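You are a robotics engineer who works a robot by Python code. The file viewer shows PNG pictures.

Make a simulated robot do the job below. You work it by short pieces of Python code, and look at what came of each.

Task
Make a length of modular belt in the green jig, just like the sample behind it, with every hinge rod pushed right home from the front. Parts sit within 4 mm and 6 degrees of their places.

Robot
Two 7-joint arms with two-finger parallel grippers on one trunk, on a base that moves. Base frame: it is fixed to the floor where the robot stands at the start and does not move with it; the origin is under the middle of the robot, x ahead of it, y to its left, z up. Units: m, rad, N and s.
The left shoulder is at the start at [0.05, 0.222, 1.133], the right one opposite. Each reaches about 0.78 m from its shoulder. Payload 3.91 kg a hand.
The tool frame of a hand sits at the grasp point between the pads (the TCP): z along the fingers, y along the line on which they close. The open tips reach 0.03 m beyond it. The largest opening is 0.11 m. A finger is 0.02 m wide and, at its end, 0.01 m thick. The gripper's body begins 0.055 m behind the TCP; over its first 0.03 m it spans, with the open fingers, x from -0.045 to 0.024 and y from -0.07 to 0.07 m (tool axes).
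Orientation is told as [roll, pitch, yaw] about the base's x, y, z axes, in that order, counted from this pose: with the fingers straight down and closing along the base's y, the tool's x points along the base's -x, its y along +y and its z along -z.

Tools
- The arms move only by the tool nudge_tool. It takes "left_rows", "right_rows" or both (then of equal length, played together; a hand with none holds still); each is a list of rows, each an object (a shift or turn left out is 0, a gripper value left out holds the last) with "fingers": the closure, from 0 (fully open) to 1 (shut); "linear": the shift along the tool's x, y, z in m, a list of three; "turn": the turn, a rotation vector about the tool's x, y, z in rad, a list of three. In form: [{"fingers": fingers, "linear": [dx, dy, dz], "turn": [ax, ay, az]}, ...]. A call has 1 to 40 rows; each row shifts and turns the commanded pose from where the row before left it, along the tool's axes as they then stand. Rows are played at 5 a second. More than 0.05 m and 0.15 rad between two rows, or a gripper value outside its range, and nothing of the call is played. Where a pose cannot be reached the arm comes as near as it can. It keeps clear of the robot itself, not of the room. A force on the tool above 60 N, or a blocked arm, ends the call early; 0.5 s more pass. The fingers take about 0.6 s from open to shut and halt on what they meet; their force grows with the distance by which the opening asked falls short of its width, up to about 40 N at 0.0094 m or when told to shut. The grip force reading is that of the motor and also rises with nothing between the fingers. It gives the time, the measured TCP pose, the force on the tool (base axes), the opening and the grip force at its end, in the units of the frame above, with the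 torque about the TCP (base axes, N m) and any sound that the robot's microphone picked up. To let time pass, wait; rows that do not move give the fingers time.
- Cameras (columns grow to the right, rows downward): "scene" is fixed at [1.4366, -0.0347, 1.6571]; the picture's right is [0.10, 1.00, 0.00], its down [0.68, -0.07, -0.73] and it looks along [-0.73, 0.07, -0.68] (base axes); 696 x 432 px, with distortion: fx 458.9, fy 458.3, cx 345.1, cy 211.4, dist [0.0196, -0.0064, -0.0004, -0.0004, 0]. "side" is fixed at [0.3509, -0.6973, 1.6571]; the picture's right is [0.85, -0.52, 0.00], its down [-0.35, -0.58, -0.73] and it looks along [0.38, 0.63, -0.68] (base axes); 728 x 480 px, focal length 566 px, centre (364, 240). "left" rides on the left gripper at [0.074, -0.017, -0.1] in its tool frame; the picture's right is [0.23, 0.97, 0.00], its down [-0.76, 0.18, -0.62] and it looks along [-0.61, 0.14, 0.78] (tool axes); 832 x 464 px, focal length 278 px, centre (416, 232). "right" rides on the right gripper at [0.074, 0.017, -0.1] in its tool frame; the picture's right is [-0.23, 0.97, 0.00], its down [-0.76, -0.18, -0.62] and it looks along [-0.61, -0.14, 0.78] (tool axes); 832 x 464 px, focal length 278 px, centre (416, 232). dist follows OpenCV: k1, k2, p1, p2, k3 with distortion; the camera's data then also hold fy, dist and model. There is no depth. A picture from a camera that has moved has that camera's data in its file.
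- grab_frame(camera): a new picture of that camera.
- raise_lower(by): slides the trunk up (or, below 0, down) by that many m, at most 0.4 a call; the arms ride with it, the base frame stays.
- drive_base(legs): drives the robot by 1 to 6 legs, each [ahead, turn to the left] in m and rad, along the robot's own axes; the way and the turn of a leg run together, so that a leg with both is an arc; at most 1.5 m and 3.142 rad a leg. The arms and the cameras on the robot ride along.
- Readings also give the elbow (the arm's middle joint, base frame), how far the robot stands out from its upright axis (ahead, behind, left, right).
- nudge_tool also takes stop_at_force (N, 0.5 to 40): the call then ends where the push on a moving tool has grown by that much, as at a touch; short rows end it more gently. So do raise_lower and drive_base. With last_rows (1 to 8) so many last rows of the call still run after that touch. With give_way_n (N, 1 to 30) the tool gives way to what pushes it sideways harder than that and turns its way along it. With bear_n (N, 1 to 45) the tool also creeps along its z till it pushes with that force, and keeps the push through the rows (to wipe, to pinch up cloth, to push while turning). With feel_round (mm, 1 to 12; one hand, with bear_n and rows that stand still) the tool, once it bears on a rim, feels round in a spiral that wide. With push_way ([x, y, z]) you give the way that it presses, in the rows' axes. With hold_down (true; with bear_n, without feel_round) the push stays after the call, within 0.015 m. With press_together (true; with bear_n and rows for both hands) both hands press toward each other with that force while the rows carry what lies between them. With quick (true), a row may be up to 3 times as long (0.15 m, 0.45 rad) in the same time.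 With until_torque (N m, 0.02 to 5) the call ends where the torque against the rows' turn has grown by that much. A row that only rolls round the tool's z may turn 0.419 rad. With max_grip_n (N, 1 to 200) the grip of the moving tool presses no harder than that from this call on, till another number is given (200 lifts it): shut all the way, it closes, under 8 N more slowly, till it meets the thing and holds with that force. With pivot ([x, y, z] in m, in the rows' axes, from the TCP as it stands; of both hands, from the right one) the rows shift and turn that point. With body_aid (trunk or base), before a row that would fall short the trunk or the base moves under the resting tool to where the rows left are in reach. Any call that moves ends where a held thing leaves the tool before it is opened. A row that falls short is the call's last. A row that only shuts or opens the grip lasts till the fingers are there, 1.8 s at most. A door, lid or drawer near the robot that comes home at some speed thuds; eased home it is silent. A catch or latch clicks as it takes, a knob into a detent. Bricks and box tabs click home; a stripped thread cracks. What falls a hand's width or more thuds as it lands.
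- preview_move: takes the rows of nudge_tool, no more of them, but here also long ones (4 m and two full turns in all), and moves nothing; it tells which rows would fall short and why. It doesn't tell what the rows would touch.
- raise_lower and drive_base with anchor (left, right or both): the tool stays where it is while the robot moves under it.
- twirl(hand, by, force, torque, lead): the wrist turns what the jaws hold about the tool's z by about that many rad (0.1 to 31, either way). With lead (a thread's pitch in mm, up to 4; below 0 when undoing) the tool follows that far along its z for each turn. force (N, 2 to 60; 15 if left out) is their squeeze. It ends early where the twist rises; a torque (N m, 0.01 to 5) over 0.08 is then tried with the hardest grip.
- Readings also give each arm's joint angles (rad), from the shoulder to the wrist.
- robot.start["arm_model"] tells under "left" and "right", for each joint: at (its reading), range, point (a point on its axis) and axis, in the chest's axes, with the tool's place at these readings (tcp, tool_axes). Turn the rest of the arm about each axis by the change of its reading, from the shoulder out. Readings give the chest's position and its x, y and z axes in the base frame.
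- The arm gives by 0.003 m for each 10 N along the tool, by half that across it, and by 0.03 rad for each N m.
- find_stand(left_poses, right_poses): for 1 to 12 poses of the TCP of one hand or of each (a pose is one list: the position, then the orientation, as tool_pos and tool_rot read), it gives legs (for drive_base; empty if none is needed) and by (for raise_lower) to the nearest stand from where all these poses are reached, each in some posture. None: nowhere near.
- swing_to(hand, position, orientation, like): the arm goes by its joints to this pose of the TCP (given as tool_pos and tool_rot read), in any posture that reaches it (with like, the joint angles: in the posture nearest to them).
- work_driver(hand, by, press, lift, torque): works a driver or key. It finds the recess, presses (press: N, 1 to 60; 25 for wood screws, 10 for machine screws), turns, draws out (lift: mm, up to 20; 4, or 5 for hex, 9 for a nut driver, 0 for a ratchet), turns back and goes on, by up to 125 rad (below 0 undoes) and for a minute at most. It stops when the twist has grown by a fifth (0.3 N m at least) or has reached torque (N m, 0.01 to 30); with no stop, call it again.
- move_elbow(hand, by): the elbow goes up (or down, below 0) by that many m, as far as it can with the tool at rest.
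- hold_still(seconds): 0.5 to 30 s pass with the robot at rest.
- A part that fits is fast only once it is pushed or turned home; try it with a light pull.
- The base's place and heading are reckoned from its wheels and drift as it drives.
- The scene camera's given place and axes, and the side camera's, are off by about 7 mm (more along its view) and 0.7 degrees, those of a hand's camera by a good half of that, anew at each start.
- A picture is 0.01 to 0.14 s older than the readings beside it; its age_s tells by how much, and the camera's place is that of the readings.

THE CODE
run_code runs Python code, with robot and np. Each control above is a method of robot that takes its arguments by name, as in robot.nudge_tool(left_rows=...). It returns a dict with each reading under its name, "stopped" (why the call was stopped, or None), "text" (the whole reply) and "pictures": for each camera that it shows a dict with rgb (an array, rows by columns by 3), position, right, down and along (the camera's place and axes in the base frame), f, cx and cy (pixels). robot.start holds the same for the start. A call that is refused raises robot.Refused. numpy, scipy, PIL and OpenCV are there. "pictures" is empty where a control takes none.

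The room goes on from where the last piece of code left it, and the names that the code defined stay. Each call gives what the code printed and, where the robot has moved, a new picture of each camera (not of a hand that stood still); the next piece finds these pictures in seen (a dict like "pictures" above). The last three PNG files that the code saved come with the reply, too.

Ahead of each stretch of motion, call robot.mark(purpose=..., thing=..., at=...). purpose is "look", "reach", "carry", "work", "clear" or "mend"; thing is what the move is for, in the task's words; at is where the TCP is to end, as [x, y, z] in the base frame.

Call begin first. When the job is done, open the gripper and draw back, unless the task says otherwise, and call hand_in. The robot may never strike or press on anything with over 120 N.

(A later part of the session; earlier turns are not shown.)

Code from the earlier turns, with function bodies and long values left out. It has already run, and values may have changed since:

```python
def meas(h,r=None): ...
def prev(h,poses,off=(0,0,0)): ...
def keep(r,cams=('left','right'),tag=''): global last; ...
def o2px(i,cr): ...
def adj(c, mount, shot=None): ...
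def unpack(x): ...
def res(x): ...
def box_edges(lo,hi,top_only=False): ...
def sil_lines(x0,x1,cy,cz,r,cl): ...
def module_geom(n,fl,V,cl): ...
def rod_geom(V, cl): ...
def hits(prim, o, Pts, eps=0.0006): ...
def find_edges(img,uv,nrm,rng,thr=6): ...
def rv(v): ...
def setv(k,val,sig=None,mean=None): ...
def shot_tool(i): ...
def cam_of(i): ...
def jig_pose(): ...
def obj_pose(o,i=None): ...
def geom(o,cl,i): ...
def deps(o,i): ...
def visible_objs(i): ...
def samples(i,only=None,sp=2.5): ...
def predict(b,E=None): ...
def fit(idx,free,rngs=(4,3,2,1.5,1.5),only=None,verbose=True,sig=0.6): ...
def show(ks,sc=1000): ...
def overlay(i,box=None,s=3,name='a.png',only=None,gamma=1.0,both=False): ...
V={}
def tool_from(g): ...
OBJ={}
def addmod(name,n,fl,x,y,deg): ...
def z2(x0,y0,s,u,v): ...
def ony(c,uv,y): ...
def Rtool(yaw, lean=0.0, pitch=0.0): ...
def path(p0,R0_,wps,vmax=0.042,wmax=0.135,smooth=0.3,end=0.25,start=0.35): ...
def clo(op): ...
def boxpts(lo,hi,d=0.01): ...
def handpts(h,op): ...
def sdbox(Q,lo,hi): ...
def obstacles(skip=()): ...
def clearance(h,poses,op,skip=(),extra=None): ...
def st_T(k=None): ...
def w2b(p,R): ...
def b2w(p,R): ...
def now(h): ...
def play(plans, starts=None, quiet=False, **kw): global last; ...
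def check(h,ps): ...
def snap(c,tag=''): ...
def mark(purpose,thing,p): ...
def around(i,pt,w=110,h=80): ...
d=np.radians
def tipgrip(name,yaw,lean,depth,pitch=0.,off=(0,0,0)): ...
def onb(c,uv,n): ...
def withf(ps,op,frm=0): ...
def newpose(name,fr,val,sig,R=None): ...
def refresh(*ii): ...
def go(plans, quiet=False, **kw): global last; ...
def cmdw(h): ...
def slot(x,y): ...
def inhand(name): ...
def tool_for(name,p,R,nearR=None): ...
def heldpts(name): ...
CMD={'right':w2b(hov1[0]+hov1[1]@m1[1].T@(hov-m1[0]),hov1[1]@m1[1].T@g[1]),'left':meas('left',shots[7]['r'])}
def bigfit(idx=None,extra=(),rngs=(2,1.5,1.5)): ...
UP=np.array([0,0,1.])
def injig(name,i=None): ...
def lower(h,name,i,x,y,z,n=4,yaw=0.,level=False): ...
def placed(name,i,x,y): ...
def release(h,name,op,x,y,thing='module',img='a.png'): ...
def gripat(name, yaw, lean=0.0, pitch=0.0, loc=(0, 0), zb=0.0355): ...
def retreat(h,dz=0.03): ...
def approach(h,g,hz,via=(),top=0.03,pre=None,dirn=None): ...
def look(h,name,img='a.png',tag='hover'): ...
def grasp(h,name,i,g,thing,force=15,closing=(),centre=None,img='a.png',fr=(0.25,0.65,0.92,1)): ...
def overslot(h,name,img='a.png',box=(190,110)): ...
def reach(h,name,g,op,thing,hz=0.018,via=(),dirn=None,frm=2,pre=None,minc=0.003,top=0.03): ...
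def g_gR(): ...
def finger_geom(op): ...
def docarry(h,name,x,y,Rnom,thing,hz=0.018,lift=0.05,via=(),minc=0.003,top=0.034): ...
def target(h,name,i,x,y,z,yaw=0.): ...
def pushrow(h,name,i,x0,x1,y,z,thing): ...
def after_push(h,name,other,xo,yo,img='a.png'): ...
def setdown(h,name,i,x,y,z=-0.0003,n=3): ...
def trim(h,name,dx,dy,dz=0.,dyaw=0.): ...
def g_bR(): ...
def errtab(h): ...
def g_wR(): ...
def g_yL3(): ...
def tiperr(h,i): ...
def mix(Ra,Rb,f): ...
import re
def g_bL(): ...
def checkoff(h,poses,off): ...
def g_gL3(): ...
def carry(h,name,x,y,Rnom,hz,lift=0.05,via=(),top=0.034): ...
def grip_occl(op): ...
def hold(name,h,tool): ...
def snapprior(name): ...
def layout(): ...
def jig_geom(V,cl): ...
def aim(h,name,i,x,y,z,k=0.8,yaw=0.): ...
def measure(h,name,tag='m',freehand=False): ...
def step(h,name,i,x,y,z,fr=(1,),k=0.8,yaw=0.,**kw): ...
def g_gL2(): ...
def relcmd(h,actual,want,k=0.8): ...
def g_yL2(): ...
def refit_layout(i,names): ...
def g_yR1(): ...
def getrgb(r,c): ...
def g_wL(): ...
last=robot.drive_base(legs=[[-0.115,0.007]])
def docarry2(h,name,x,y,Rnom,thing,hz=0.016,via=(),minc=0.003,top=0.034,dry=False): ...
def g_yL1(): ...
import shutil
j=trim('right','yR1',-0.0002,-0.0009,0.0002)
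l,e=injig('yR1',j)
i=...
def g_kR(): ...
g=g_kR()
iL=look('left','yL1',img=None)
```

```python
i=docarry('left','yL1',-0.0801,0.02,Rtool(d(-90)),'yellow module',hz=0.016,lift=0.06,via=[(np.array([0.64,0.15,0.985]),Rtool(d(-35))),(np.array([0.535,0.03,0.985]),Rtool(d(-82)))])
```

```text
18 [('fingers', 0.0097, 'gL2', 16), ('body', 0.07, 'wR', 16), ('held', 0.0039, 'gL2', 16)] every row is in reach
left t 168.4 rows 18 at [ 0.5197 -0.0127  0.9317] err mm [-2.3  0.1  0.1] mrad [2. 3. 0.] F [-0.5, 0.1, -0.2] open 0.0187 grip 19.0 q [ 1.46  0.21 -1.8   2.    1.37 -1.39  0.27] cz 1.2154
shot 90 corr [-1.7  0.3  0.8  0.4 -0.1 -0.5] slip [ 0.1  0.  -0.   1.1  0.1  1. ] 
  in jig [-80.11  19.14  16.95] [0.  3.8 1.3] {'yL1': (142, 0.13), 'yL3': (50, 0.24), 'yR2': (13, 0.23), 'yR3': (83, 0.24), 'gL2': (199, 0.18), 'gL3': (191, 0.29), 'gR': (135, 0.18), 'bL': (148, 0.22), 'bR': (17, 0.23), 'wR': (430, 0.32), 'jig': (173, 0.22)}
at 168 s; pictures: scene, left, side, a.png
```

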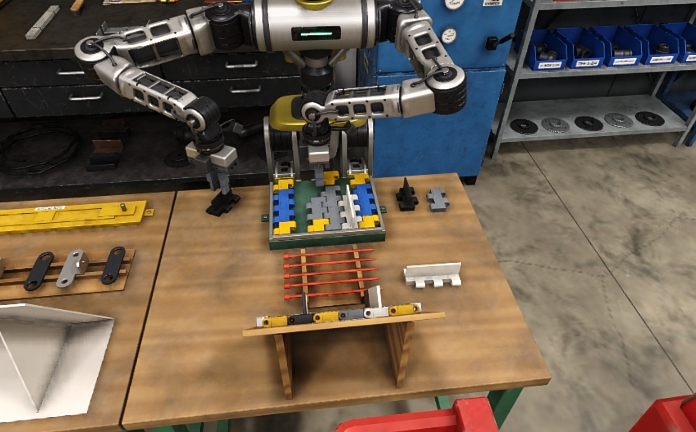

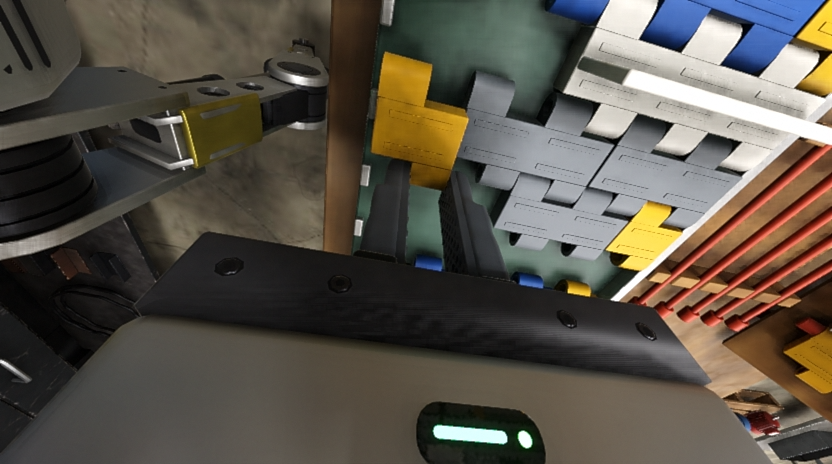

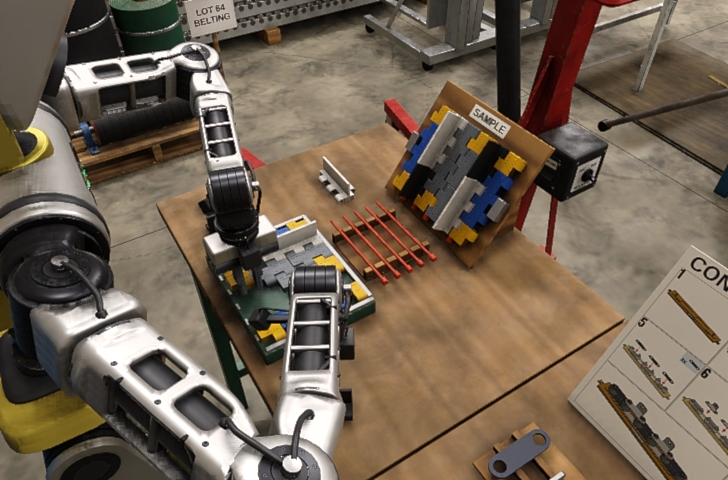

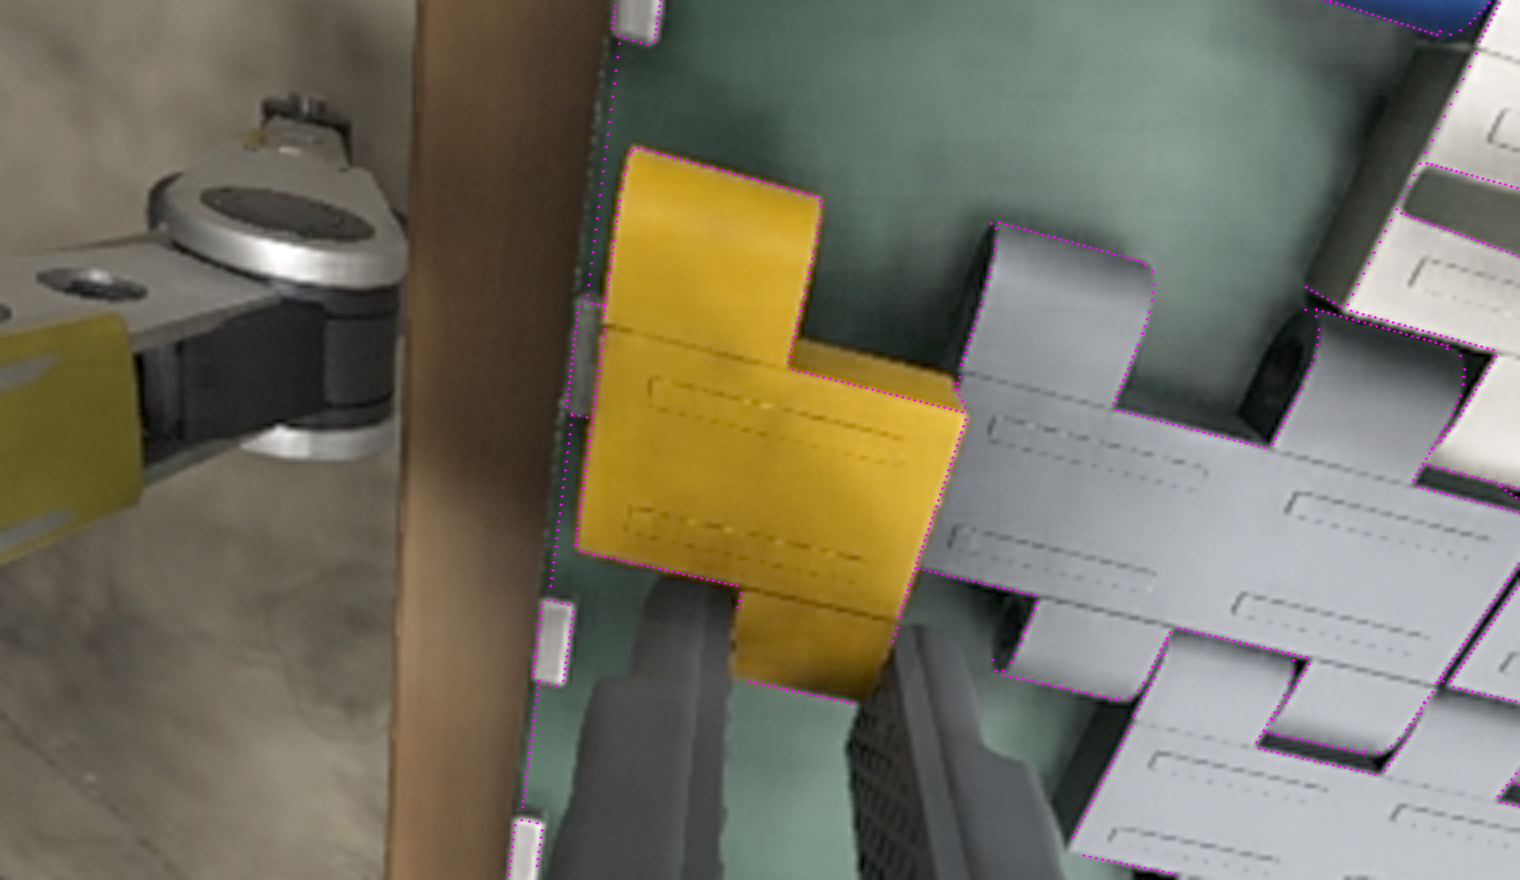

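```python
def seat(h,name,i,x,y,op,thing,tol=(0.0008,0.0005)):
    j=step(h,name,i,x,y,0.0005,fr=(0.1,0.3,0.55,0.8,1),stop_at_force=4)
    print('stopped',last['stopped']); l,e=injig(name,j)
    if not last['stopped'] and abs(l[1]-y)<tol[1] and l[2]<0.0011 and abs(l[0]-x)<tol[0]:
        return release(h,name,op,l[0],l[1],thing)
    overlay(j,around(j,obj_pose(OBJ[name],j)[0],150,95),5,'a.png',gamma=0.7); print('NOT released'); return j
j=seat('left','yL1',i,-0.0801,0.0200,0.026,'yellow module')
```

```text
left t 169.7 rows 5 at [ 0.521  -0.0115  0.9151] err mm [-0.8  0.7 -0.3] mrad [2. 4. 2.] F [-0.1, 0.1, -0.2] open 0.0187 grip 17.9 q [ 1.43  0.21 -1.83  1.98  1.33 -1.36  0.27] cz 1.2154
shot 91 yL1 at [-79.53  20.48   0.99] [0.  3.1 2.1] tiperr [-0.6  0.2 -0. ] {'yL1': (142, 0.15), 'yR3': (91, 0.28), 'gL2': (230, 0.15), 'gL3': (209, 0.29), 'gR': (136, 0.2), 'bL': (156, 0.27), 'wR': (388, 0.31), 'jig': (166, 0.29)} 
stopped None
left t 170.3 rows 1 at [ 0.5209 -0.0115  0.9149] err mm [-0.9  0.7 -0.5] mrad [2. 4. 2.] F [-0.2, 0.0, 0.2] open 0.0265 grip 0.1 q [ 1.43  0.21 -1.83  1.98  1.33 -1.36  0.27] cz 1.2154
yL1 lies at [-79.31  20.66   1.95] fit (156, np.float64(0.14587936922908212))
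at 170 s; pictures: scene, left, side, a.png
```

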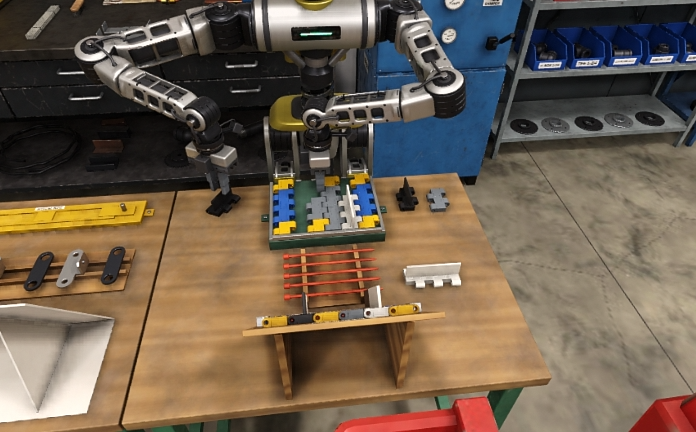

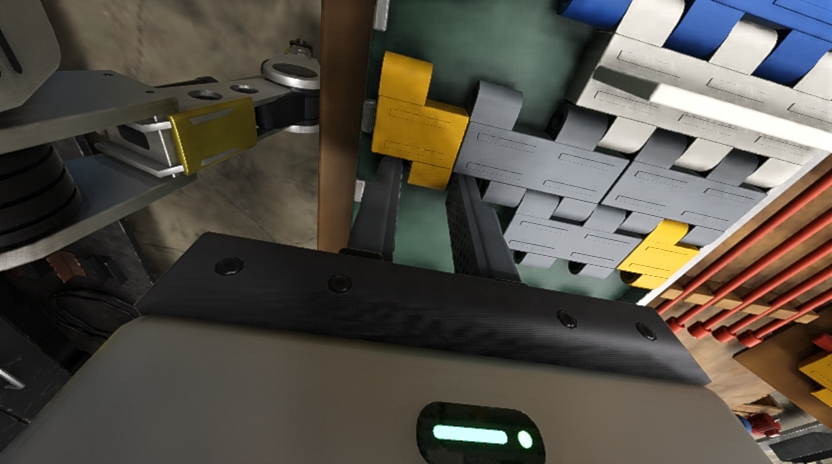

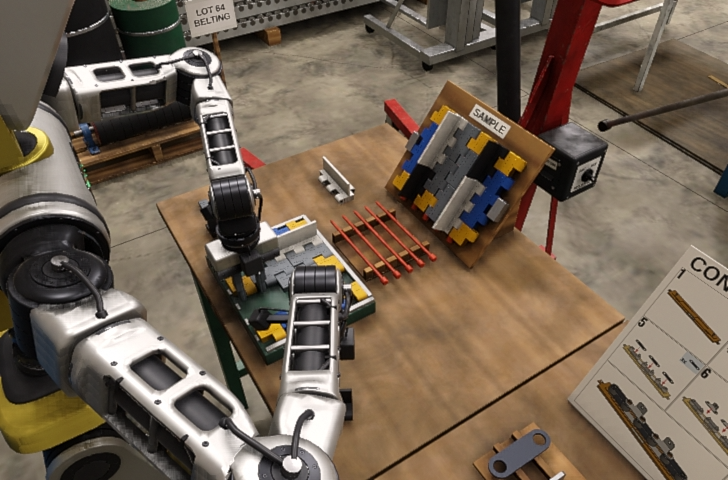

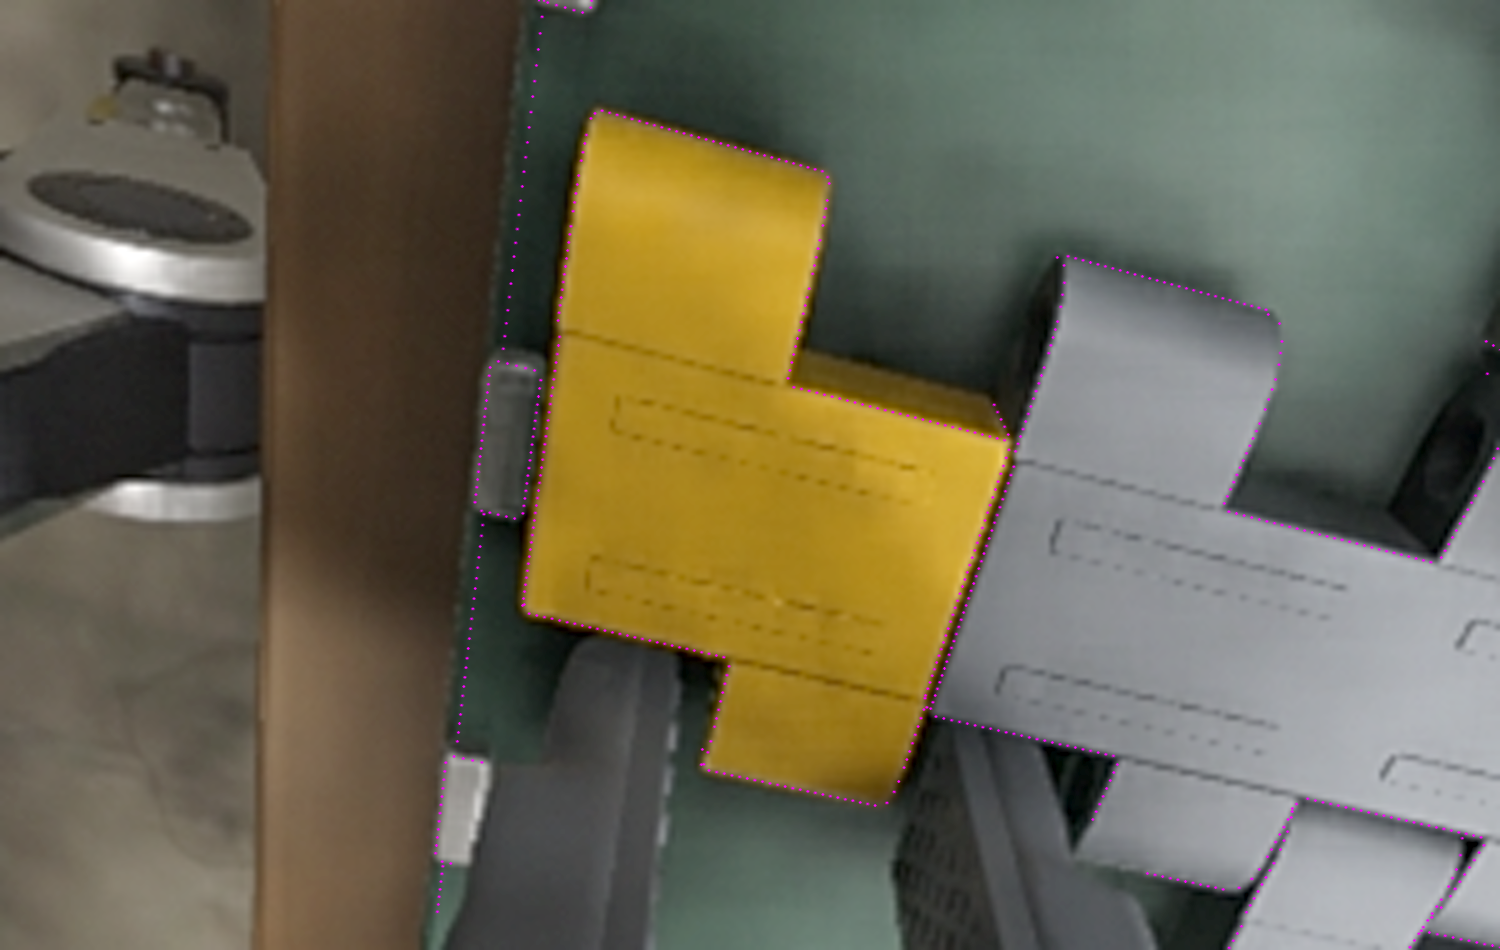

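```python
print({k:np.round(v,4) for k,v in V.items() if not re.match(r'^s\d+$',k) and '_' not in k} if 're' in globals() else [k for k in V if '_' not in k and not k[1:].isdigit()])
def g_gL1(): return gripat('gL1',V['gL1_0'][2]-np.pi/2,loc=(-0.01,-0.025),zb=0.035)
g=g_gL1(); print(g[0])
iL=reach('left','gL1',g,0.028,'grey module',pre=retreat('left',0.045),via=[(np.array([0.525,0.06,0.985]),Rtool(d(-90))),(np.array([0.55,0.24,0.975]),Rtool(d(-90)))],frm=3)
```

```text
{'pp': array([-0.4814, -0.4868]), 'st0': array([-0.0024, -0.0002,  0.0001]), 'st1': array([-0., -0., -0.]), 'T': array([0.0133]), 'b': array([0.0123]), 'ge': array([0.0007]), 'gk': array([0.0004]), 'gke': array([0.0004]), 'hp': array([0.0203]), 'ft': array([0.0047]), 'fh': array([0.0482]), 'fe': array([0.0009]), 'jw': array([0.1282]), 'jl': array([0.101]), 'jt': array([0.0075]), 'jh': array([0.0062]), 'th': array([0.0041]), 'tw': array([0.0135]), 'tt': array([0.0045]), 'jf': array([0.0999]), 'ph': array([0.03]), 'pf': array([0.1045]), 'rr': array([0.0027]), 'hr': array([0.0058]), 'hl': array([0.0121]), 'rl': array([0.195]), 'tl': array([0.012]), 'fw': array([ 0.0099, -0.0094, -0.0095,  0.    ]), 'fz': array([0.0309]), 'fo': array([0.0006]), 'zt': array([0.8489]), 'zr': array([0.8732]), 'jig': array([ 0.5907, -0.005 ,  0.8788,  0.0178]), 'st2': array([0.0019, 0.0006, 0.    ]), 'jh2': array([0.0111]), 'th2': array([0.0052]), 'lf': array([0.1005]), 'jt2': array([0.0073]), 'jb': array([0.1081]), 'st3': array([ 0.0012,  0.0005, -0.0006])}
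[0.5585 0.2687 0.8839]
13 way [('fingers', 0.0098, 'gL1', 9), ('body', 0.058, 'kL', 9)] at grip [('fingers', 0.0018, 'gL1', 0), ('body', 0.0402, 'kL', 0)] every row is in reach
left t 173.2 rows 13 at [0.5583 0.2699 0.9013] err mm [-0.2  1.2 -0.6] mrad [ 2.  2. -1.] F [0.0, 0.0, 1.2] open 0.0278 grip 0.1 q [ 1.42  1.19 -1.9   2.17  1.25 -1.23 -0.54] cz 1.2198
shot 93 corr [ 0.2  0.6  0.2 -0.2 -0.2  0.4] gL1 moved [0.17 0.1  0.03] fit (229, np.float64(0.15113645792014652))
at 173 s; pictures: scene, left, side, a.png
```

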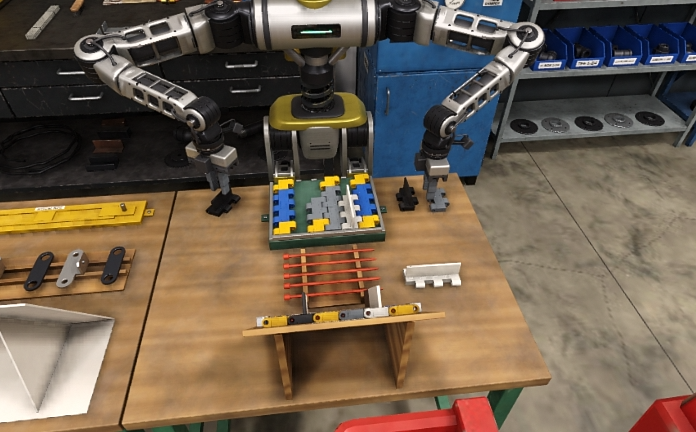

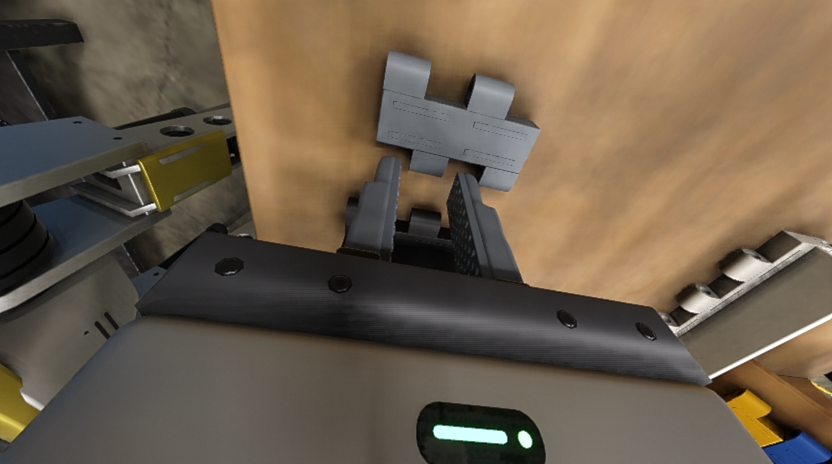

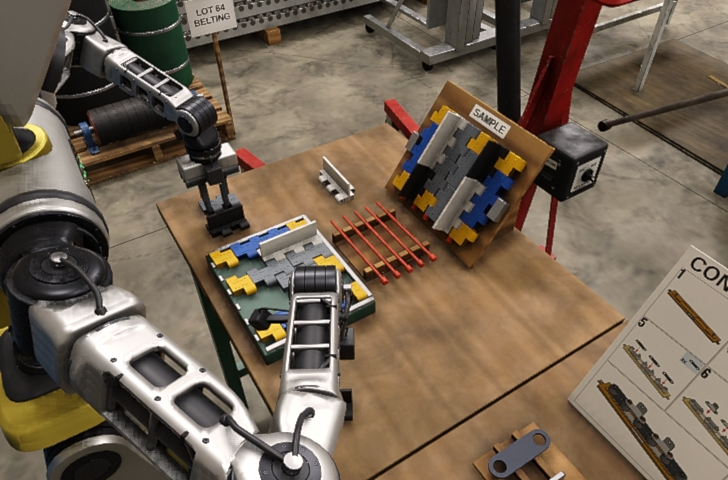

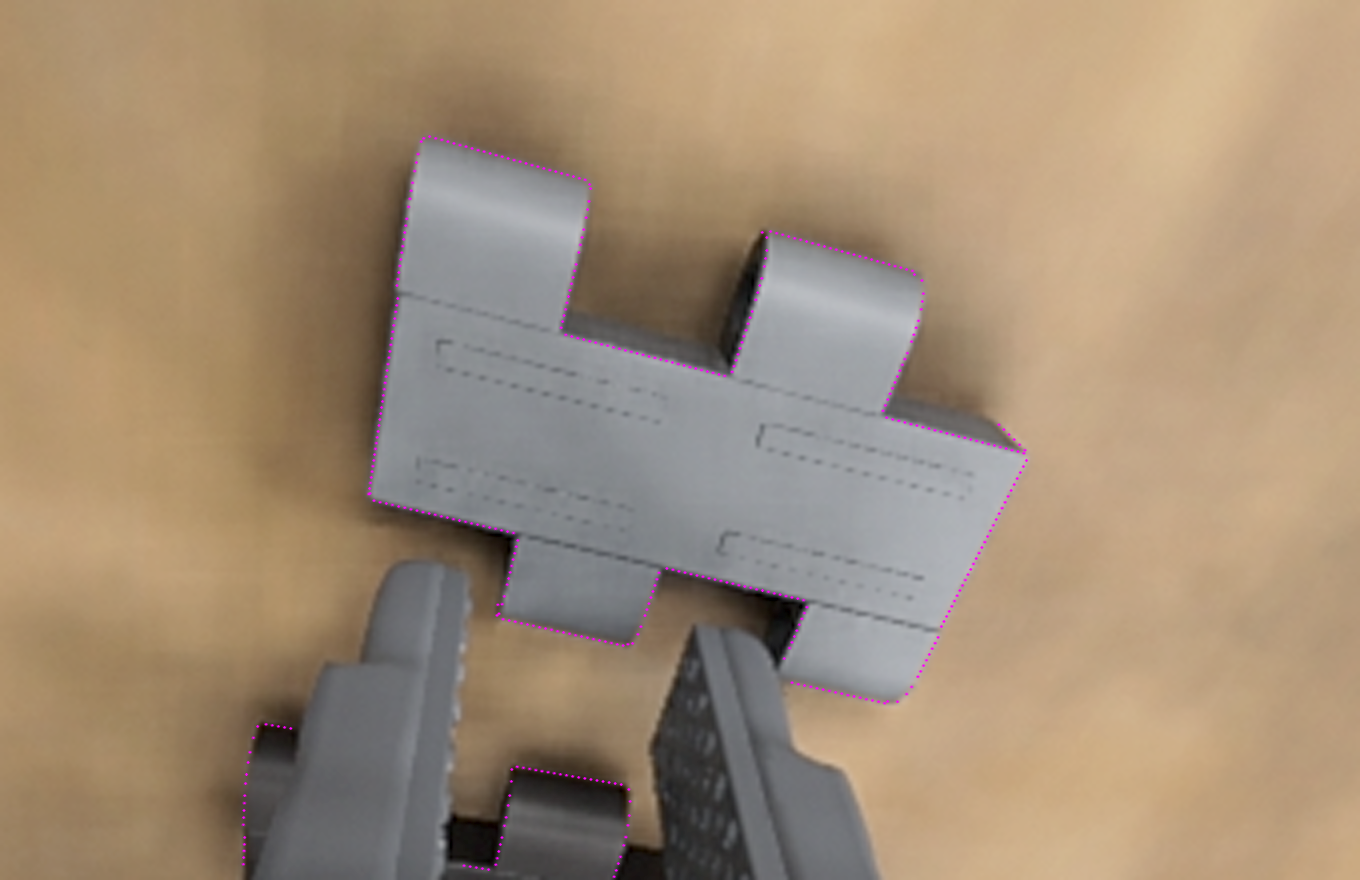

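```python
jL=grasp('left','gL1',iL,g_gL1(),'grey module',force=25,centre=(-0.01,-0.02),img='b.png')
assert 0.017<last['left_opening']<0.0195
i=docarry('left','gL1',-0.0597,-0.0199,Rtool(d(-90)),'grey module',hz=0.016,lift=0.07,via=[(np.array([0.53,0.17,0.985]),Rtool(d(-90))),(np.array([0.515,0.0,0.985]),Rtool(d(-89)))])
```

```text
go 17.5 side [ 0.6 -0.4  0. ]
left t 175.0 rows 5 at [0.5606 0.2679 0.8841] err mm [ 1.5 -0.4 -0.4] mrad [3. 2. 4.] F [0.0, -0.2, 0.5] open 0.0186 grip 23.7 q [ 1.43  1.16 -1.96  2.14  1.23 -1.18 -0.52] cz 1.2184
actual-want [ 0.9 -0.8  0.6] [2. 1. 1.]
in hand [26.5  9.9 35.5 -2.1 -1.5  8.6] was [26.3 10.  35.7] {(94, 'gL1'): (243, np.float64(0.13651542365548597))}
16 [('fingers', 0.0185, 'bR', 14), ('body', 0.0726, 'kL', 0), ('held', 0.0039, 'gR', 14)] every row is in reach
left t 178.5 rows 16 at [ 0.5226 -0.053   0.9307] err mm [-0.4  0.2 -0.8] mrad [0. 1. 4.] F [-0.1, 0.3, -0.7] open 0.0186 grip 23.0 q [ 1.44  0.08 -1.8   1.87  1.37 -1.38  0.27] cz 1.2223
shot 95 corr [-0.8 -0.2  1.1 -0.1  0.6 -0.5] slip [ 0.1 -0.1 -0.1  2.5  0.3 -1. ] 
  in jig [-58.48 -19.61  15.79] [1.  0.8 3.3] {'yL1': (65, 0.22), 'yR1': (28, 0.3), 'yR2': (69, 0.21), 'yR3': (120, 0.27), 'gL1': (243, 0.13), 'gL2': (169, 0.18), 'gL3': (231, 0.26), 'gR': (162, 0.17), 'bR': (104, 0.19), 'wR': (147, 0.25), 'jig': (248, 0.26)}
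at 179 s; pictures: scene, left, side, b.png, a.png
```

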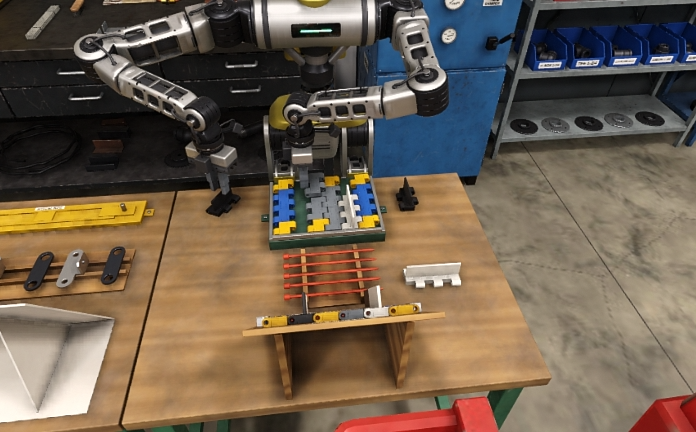

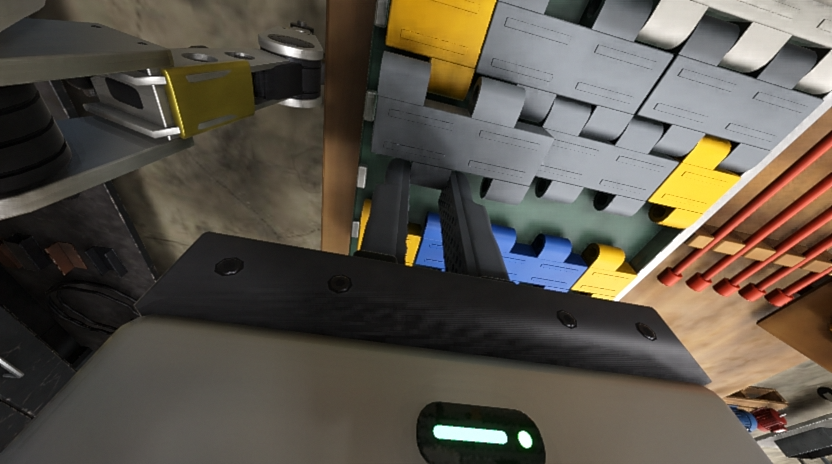

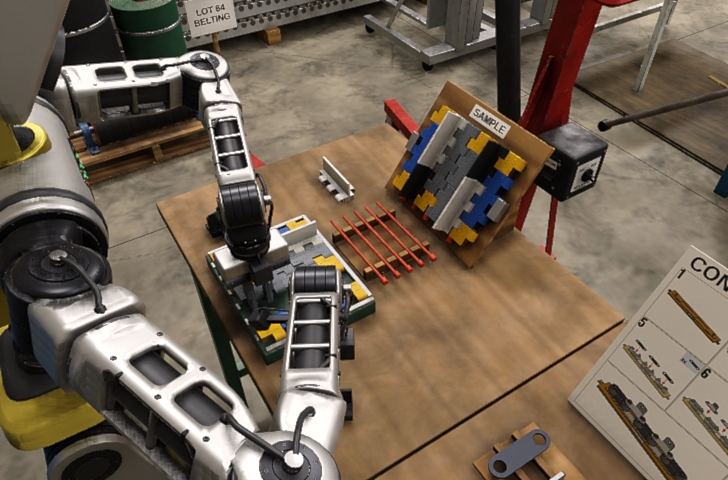

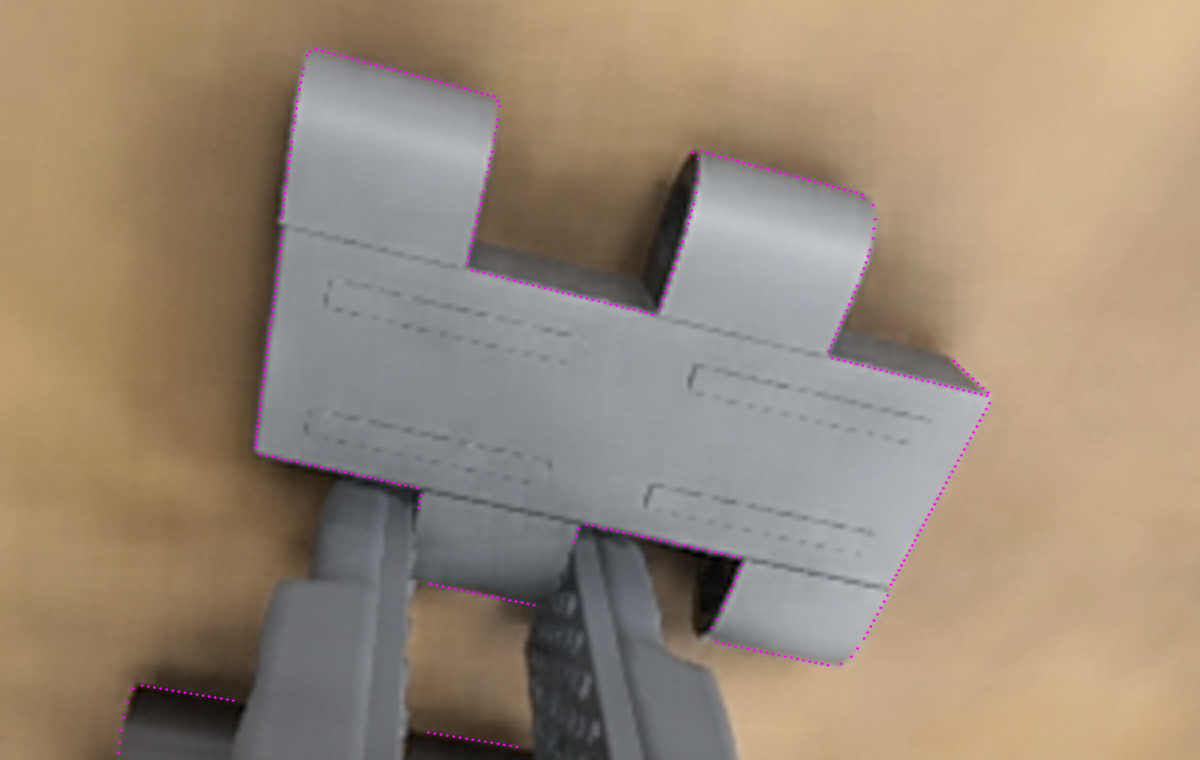

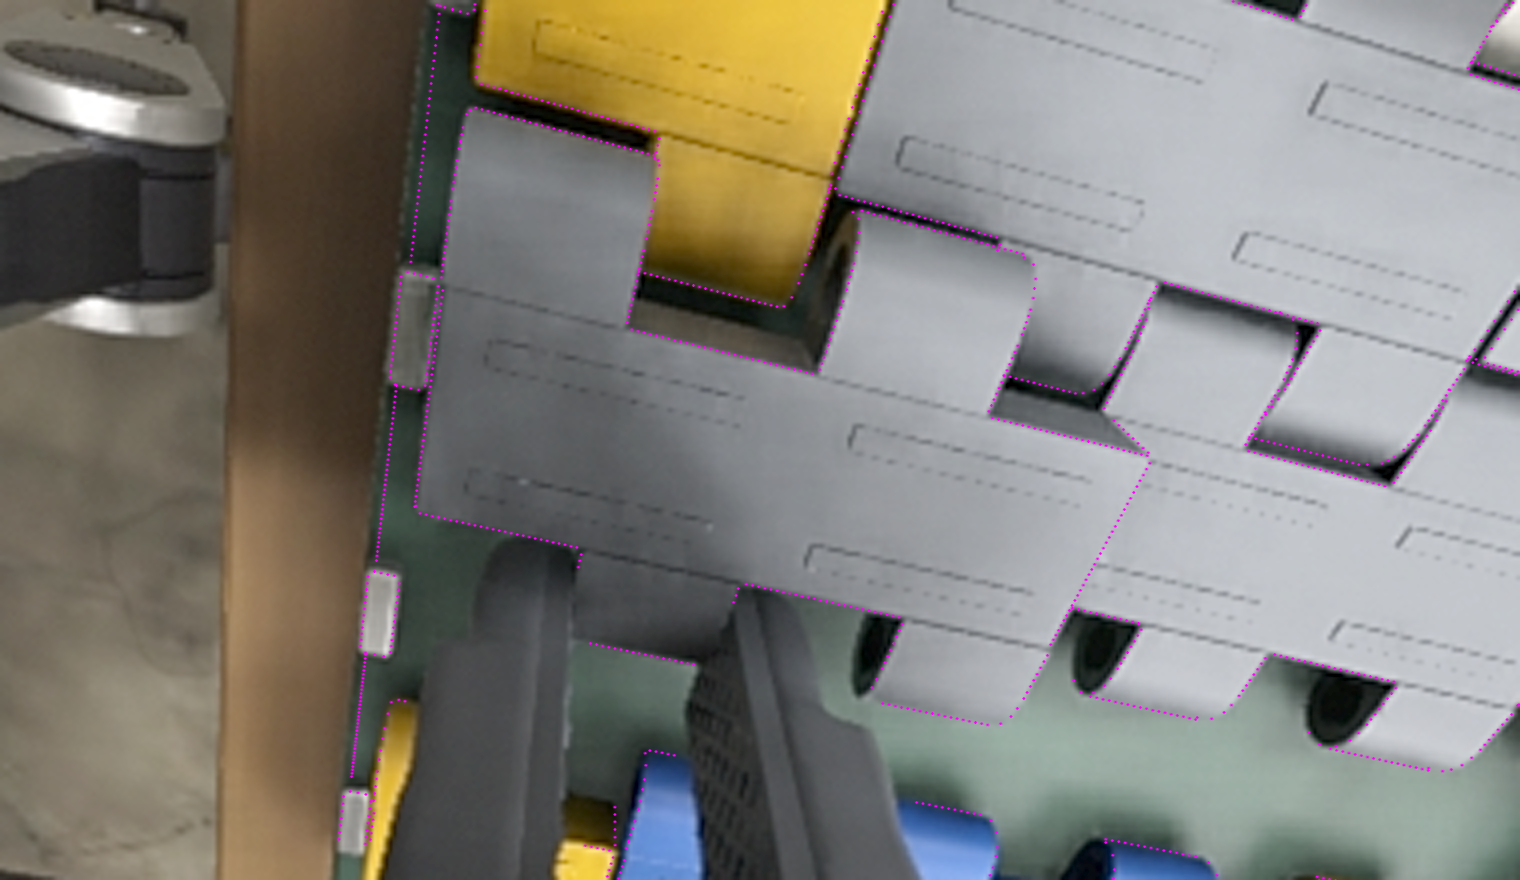

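```python
j=step('left','gL1',i,-0.0597,-0.0200,0.0148)
```

```text
left t 179.0 rows 1 at [ 0.5225 -0.0541  0.9299] err mm [ 0.6 -0.6 -0.6] mrad [-0.  0.  5.] F [0.0, -0.4, -0.8] open 0.0186 grip 23.2 q [ 1.44  0.08 -1.8   1.87  1.37 -1.38  0.27] cz 1.2223
shot 96 gL1 at [-59.46 -20.28  15.65] [-0.  -0.3  2.6] tiperr [ 0.2  0.3 -0.6] {'yL1': (74, 0.22), 'yR1': (27, 0.36), 'yR2': (71, 0.2), 'yR3': (122, 0.26), 'gL1': (242, 0.13), 'gL2': (166, 0.17), 'gL3': (225, 0.29), 'gR': (160, 0.19), 'bR': (106, 0.18), 'wR': (141, 0.23), 'jig': (237, 0.2)}
at 179 s; pictures: scene, side
```

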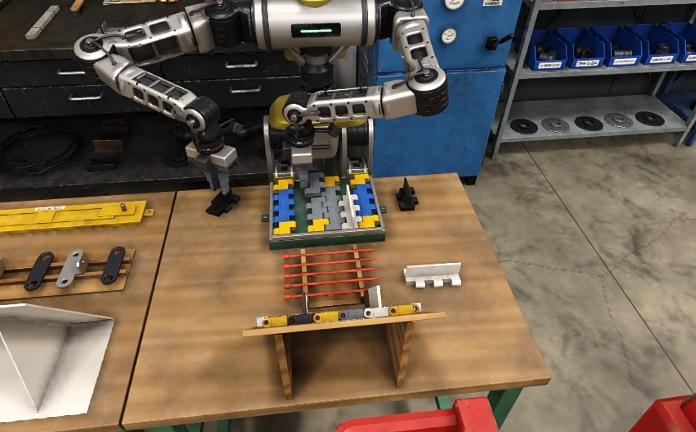

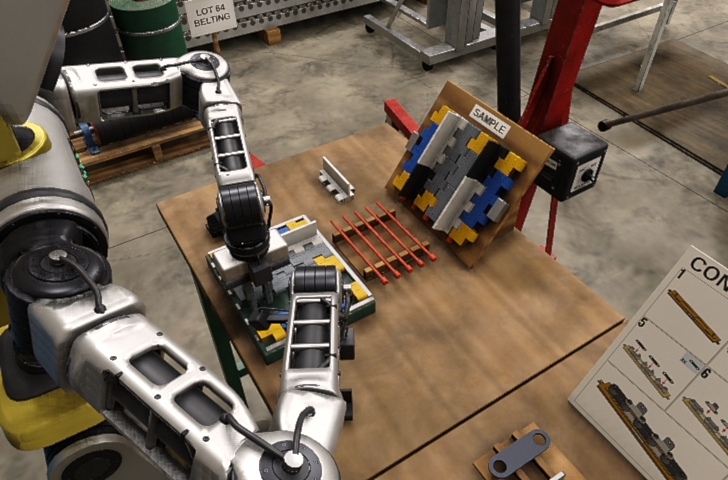

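```python
def seat(h,name,i,x,y,op,thing,tol=(0.0008,0.0005),k=0.8):
    j=step(h,name,i,x,y,0.0005,fr=(0.1,0.3,0.55,0.8,1),k=k,stop_at_force=4)
    print('stopped',last['stopped']); l,e=injig(name,j)
    if not last['stopped'] and abs(l[1]-y)<tol[1] and l[2]<0.0011 and abs(l[0]-x)<tol[0]:
        return release(h,name,op,l[0],l[1],thing)
    overlay(j,around(j,obj_pose(OBJ[name],j)[0],150,95),5,'a.png',gamma=0.7); print('NOT released'); return j
j=seat('left','gL1',j,-0.0597,-0.0201,0.026,'grey module',k=1.0)
```

```text
STOPPED stopped in row 5 (left hand): the force on the tool changed by as much as was asked; the commanded pose now lies on the row's line, as far along as the tool got
left t 180.7 rows 5 at [ 0.5199 -0.0534  0.92  ] err mm [-1.7 -0.1  4.7] mrad [-0. -2.  2.] F [0.3, 0.0, 0.3] open 0.0186 grip 23.1 q [ 1.41  0.07 -1.82  1.86  1.34 -1.37  0.27] cz 1.2223
shot 97 gL1 at [-60.93 -20.61   4.51] [-0.1  0.1 -5.3] tiperr [-1.1 -0.1  3.4] {'yL1': (61, 0.72), 'yR1': (16, 0.35), 'yR2': (55, 0.2), 'yR3': (129, 0.25), 'gL1': (242, 0.15), 'gL2': (195, 0.17), 'gL3': (200, 0.23), 'gR': (207, 0.17), 'bR': (84, 0.2), 'wR': (111, 0.34), 'jig': (229, 0.31)} 
stopped stopped in row 5 (left hand): the force on the tool changed by as much as was asked; the commanded pose now lies on the row's line, as far along as the tool got
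NOT released
at 181 s; pictures: scene, left, side, a.png
```

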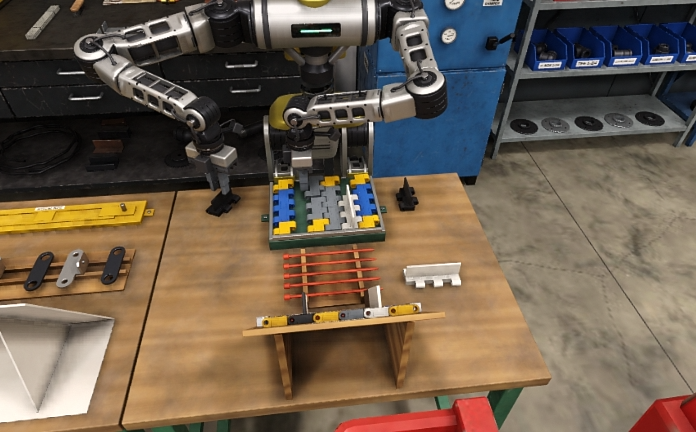

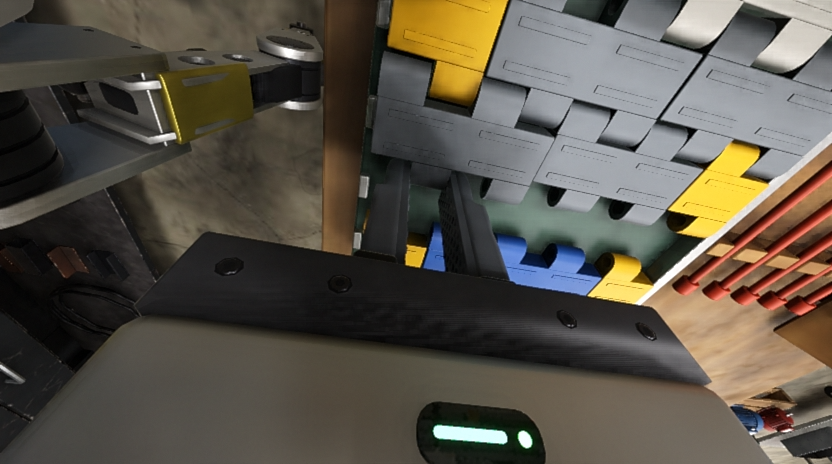

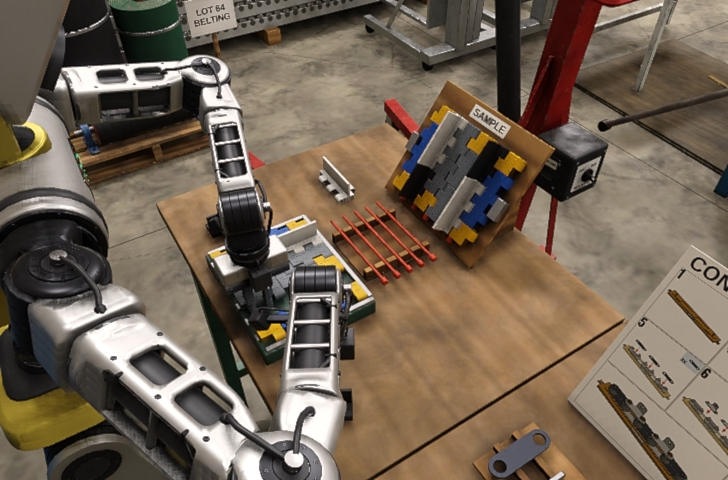

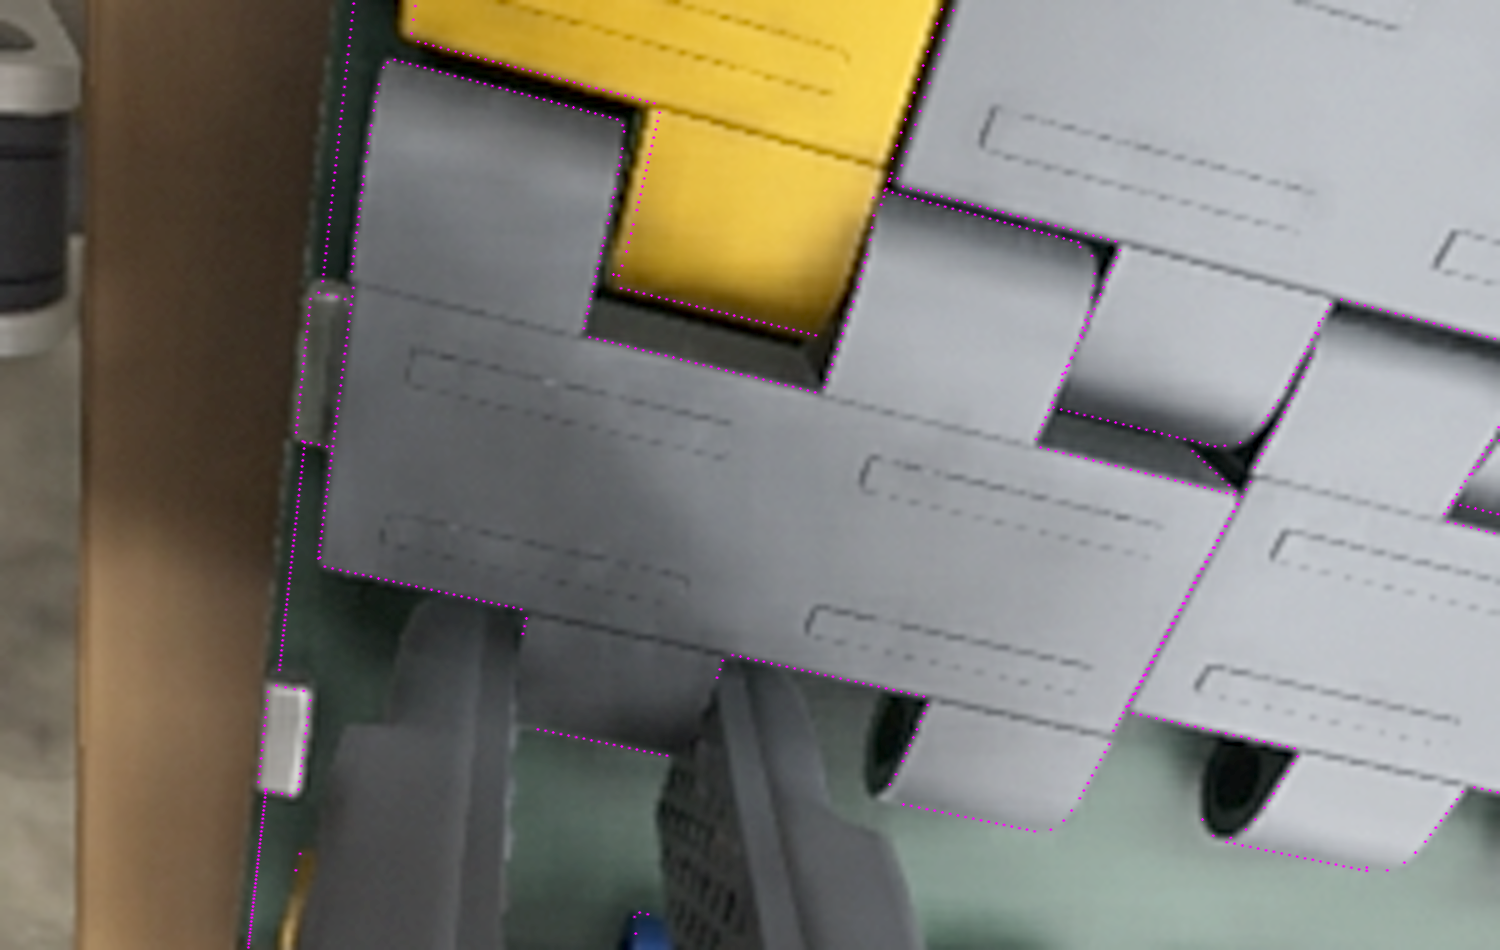

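```python
print(CMD['left'][0],meas('left')[0],cmdw('left')[0],shot_tool(j)[0]); print(last['text'][:900])
refit_layout(j,['yL1','gL2','gR'])
import dis
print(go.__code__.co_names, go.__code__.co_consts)
```

```text
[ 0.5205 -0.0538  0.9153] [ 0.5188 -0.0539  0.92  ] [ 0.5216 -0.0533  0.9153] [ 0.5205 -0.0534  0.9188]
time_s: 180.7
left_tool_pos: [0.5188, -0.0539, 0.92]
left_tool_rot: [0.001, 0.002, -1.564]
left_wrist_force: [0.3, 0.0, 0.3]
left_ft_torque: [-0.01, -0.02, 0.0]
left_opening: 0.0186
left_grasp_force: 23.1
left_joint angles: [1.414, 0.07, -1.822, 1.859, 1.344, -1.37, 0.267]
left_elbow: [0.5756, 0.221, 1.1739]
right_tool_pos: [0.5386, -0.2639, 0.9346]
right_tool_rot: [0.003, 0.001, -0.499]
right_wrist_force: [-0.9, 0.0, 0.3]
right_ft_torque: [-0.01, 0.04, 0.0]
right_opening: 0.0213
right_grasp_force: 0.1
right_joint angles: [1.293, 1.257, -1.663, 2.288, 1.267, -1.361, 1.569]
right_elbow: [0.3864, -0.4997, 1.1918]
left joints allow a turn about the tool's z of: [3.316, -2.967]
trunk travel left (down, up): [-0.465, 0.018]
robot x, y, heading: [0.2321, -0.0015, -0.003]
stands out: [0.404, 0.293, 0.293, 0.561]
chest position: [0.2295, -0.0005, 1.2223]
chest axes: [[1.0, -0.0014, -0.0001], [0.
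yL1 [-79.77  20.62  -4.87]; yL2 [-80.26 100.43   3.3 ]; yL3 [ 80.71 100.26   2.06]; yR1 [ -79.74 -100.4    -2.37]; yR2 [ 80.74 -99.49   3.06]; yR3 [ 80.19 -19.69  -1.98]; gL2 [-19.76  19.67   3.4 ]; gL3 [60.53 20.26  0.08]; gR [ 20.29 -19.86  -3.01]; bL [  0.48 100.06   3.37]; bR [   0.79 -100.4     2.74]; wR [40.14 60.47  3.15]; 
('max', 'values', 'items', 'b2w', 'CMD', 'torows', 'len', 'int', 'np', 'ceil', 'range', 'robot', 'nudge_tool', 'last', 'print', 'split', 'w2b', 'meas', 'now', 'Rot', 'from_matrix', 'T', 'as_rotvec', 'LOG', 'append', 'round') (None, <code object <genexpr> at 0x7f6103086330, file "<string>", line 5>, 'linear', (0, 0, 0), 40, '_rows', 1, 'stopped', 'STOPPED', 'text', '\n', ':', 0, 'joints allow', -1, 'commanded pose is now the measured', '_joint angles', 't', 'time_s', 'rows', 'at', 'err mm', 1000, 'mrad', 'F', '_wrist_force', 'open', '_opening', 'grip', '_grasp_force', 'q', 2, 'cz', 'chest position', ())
at 181 s; pictures: none, as the robot has not moved
```

```python
def fixcmd(h,dirn):
    # after a stop on the row's line: the commanded pose is where the tool got along the line
    p,R=CMD[h]; m=meas(h)[0]; dv=np.array(dirn,float); dv/=np.linalg.norm(dv); CMD[h]=(p+dv*((m-p)@dv),R)
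fixcmd('left',UP)
pc,Rc_=cmdw('left'); Rj=jig_pose()[1]
p1=pc+Rj@np.array([0.0012,0.0005,0.0003]); Rn=rv([0,0,0.004])@Rc_
go({'left':[[p1,Rn,None],[p1-UP*0.0015,Rn,None],[p1-UP*0.0042,Rn,None]]},stop_at_force=4)
print(last['stopped'])
j=measure('left','gL1'); overlay(j,around(j,obj_pose(OBJ['gL1'],j)[0],150,95),5,'a.png',gamma=0.7)
```

```text
left t 181.8 rows 3 at [ 0.5232 -0.0509  0.9149] err mm [ 0.4  1.9 -1.2] mrad [-0. -0. -2.] F [0.2, -1.0, -0.3] open 0.0186 grip 23.3 q [ 1.41  0.08 -1.83  1.85  1.34 -1.36  0.26] cz 1.2223
None
shot 98 gL1 at [-58.75 -19.15   0.07] [ 0.5 -0.7 -5.3] tiperr [-0.2  0.8 -1.8] {'yL1': (79, 1.19), 'yR1': (16, 0.54), 'yR2': (49, 0.27), 'yR3': (131, 0.25), 'gL1': (193, 0.16), 'gL2': (170, 0.89), 'gL3': (206, 0.3), 'gR': (194, 0.22), 'bR': (74, 0.29), 'wR': (117, 0.23), 'jig': (250, 0.23)}
at 182 s; pictures: scene, left, side, a.png
```

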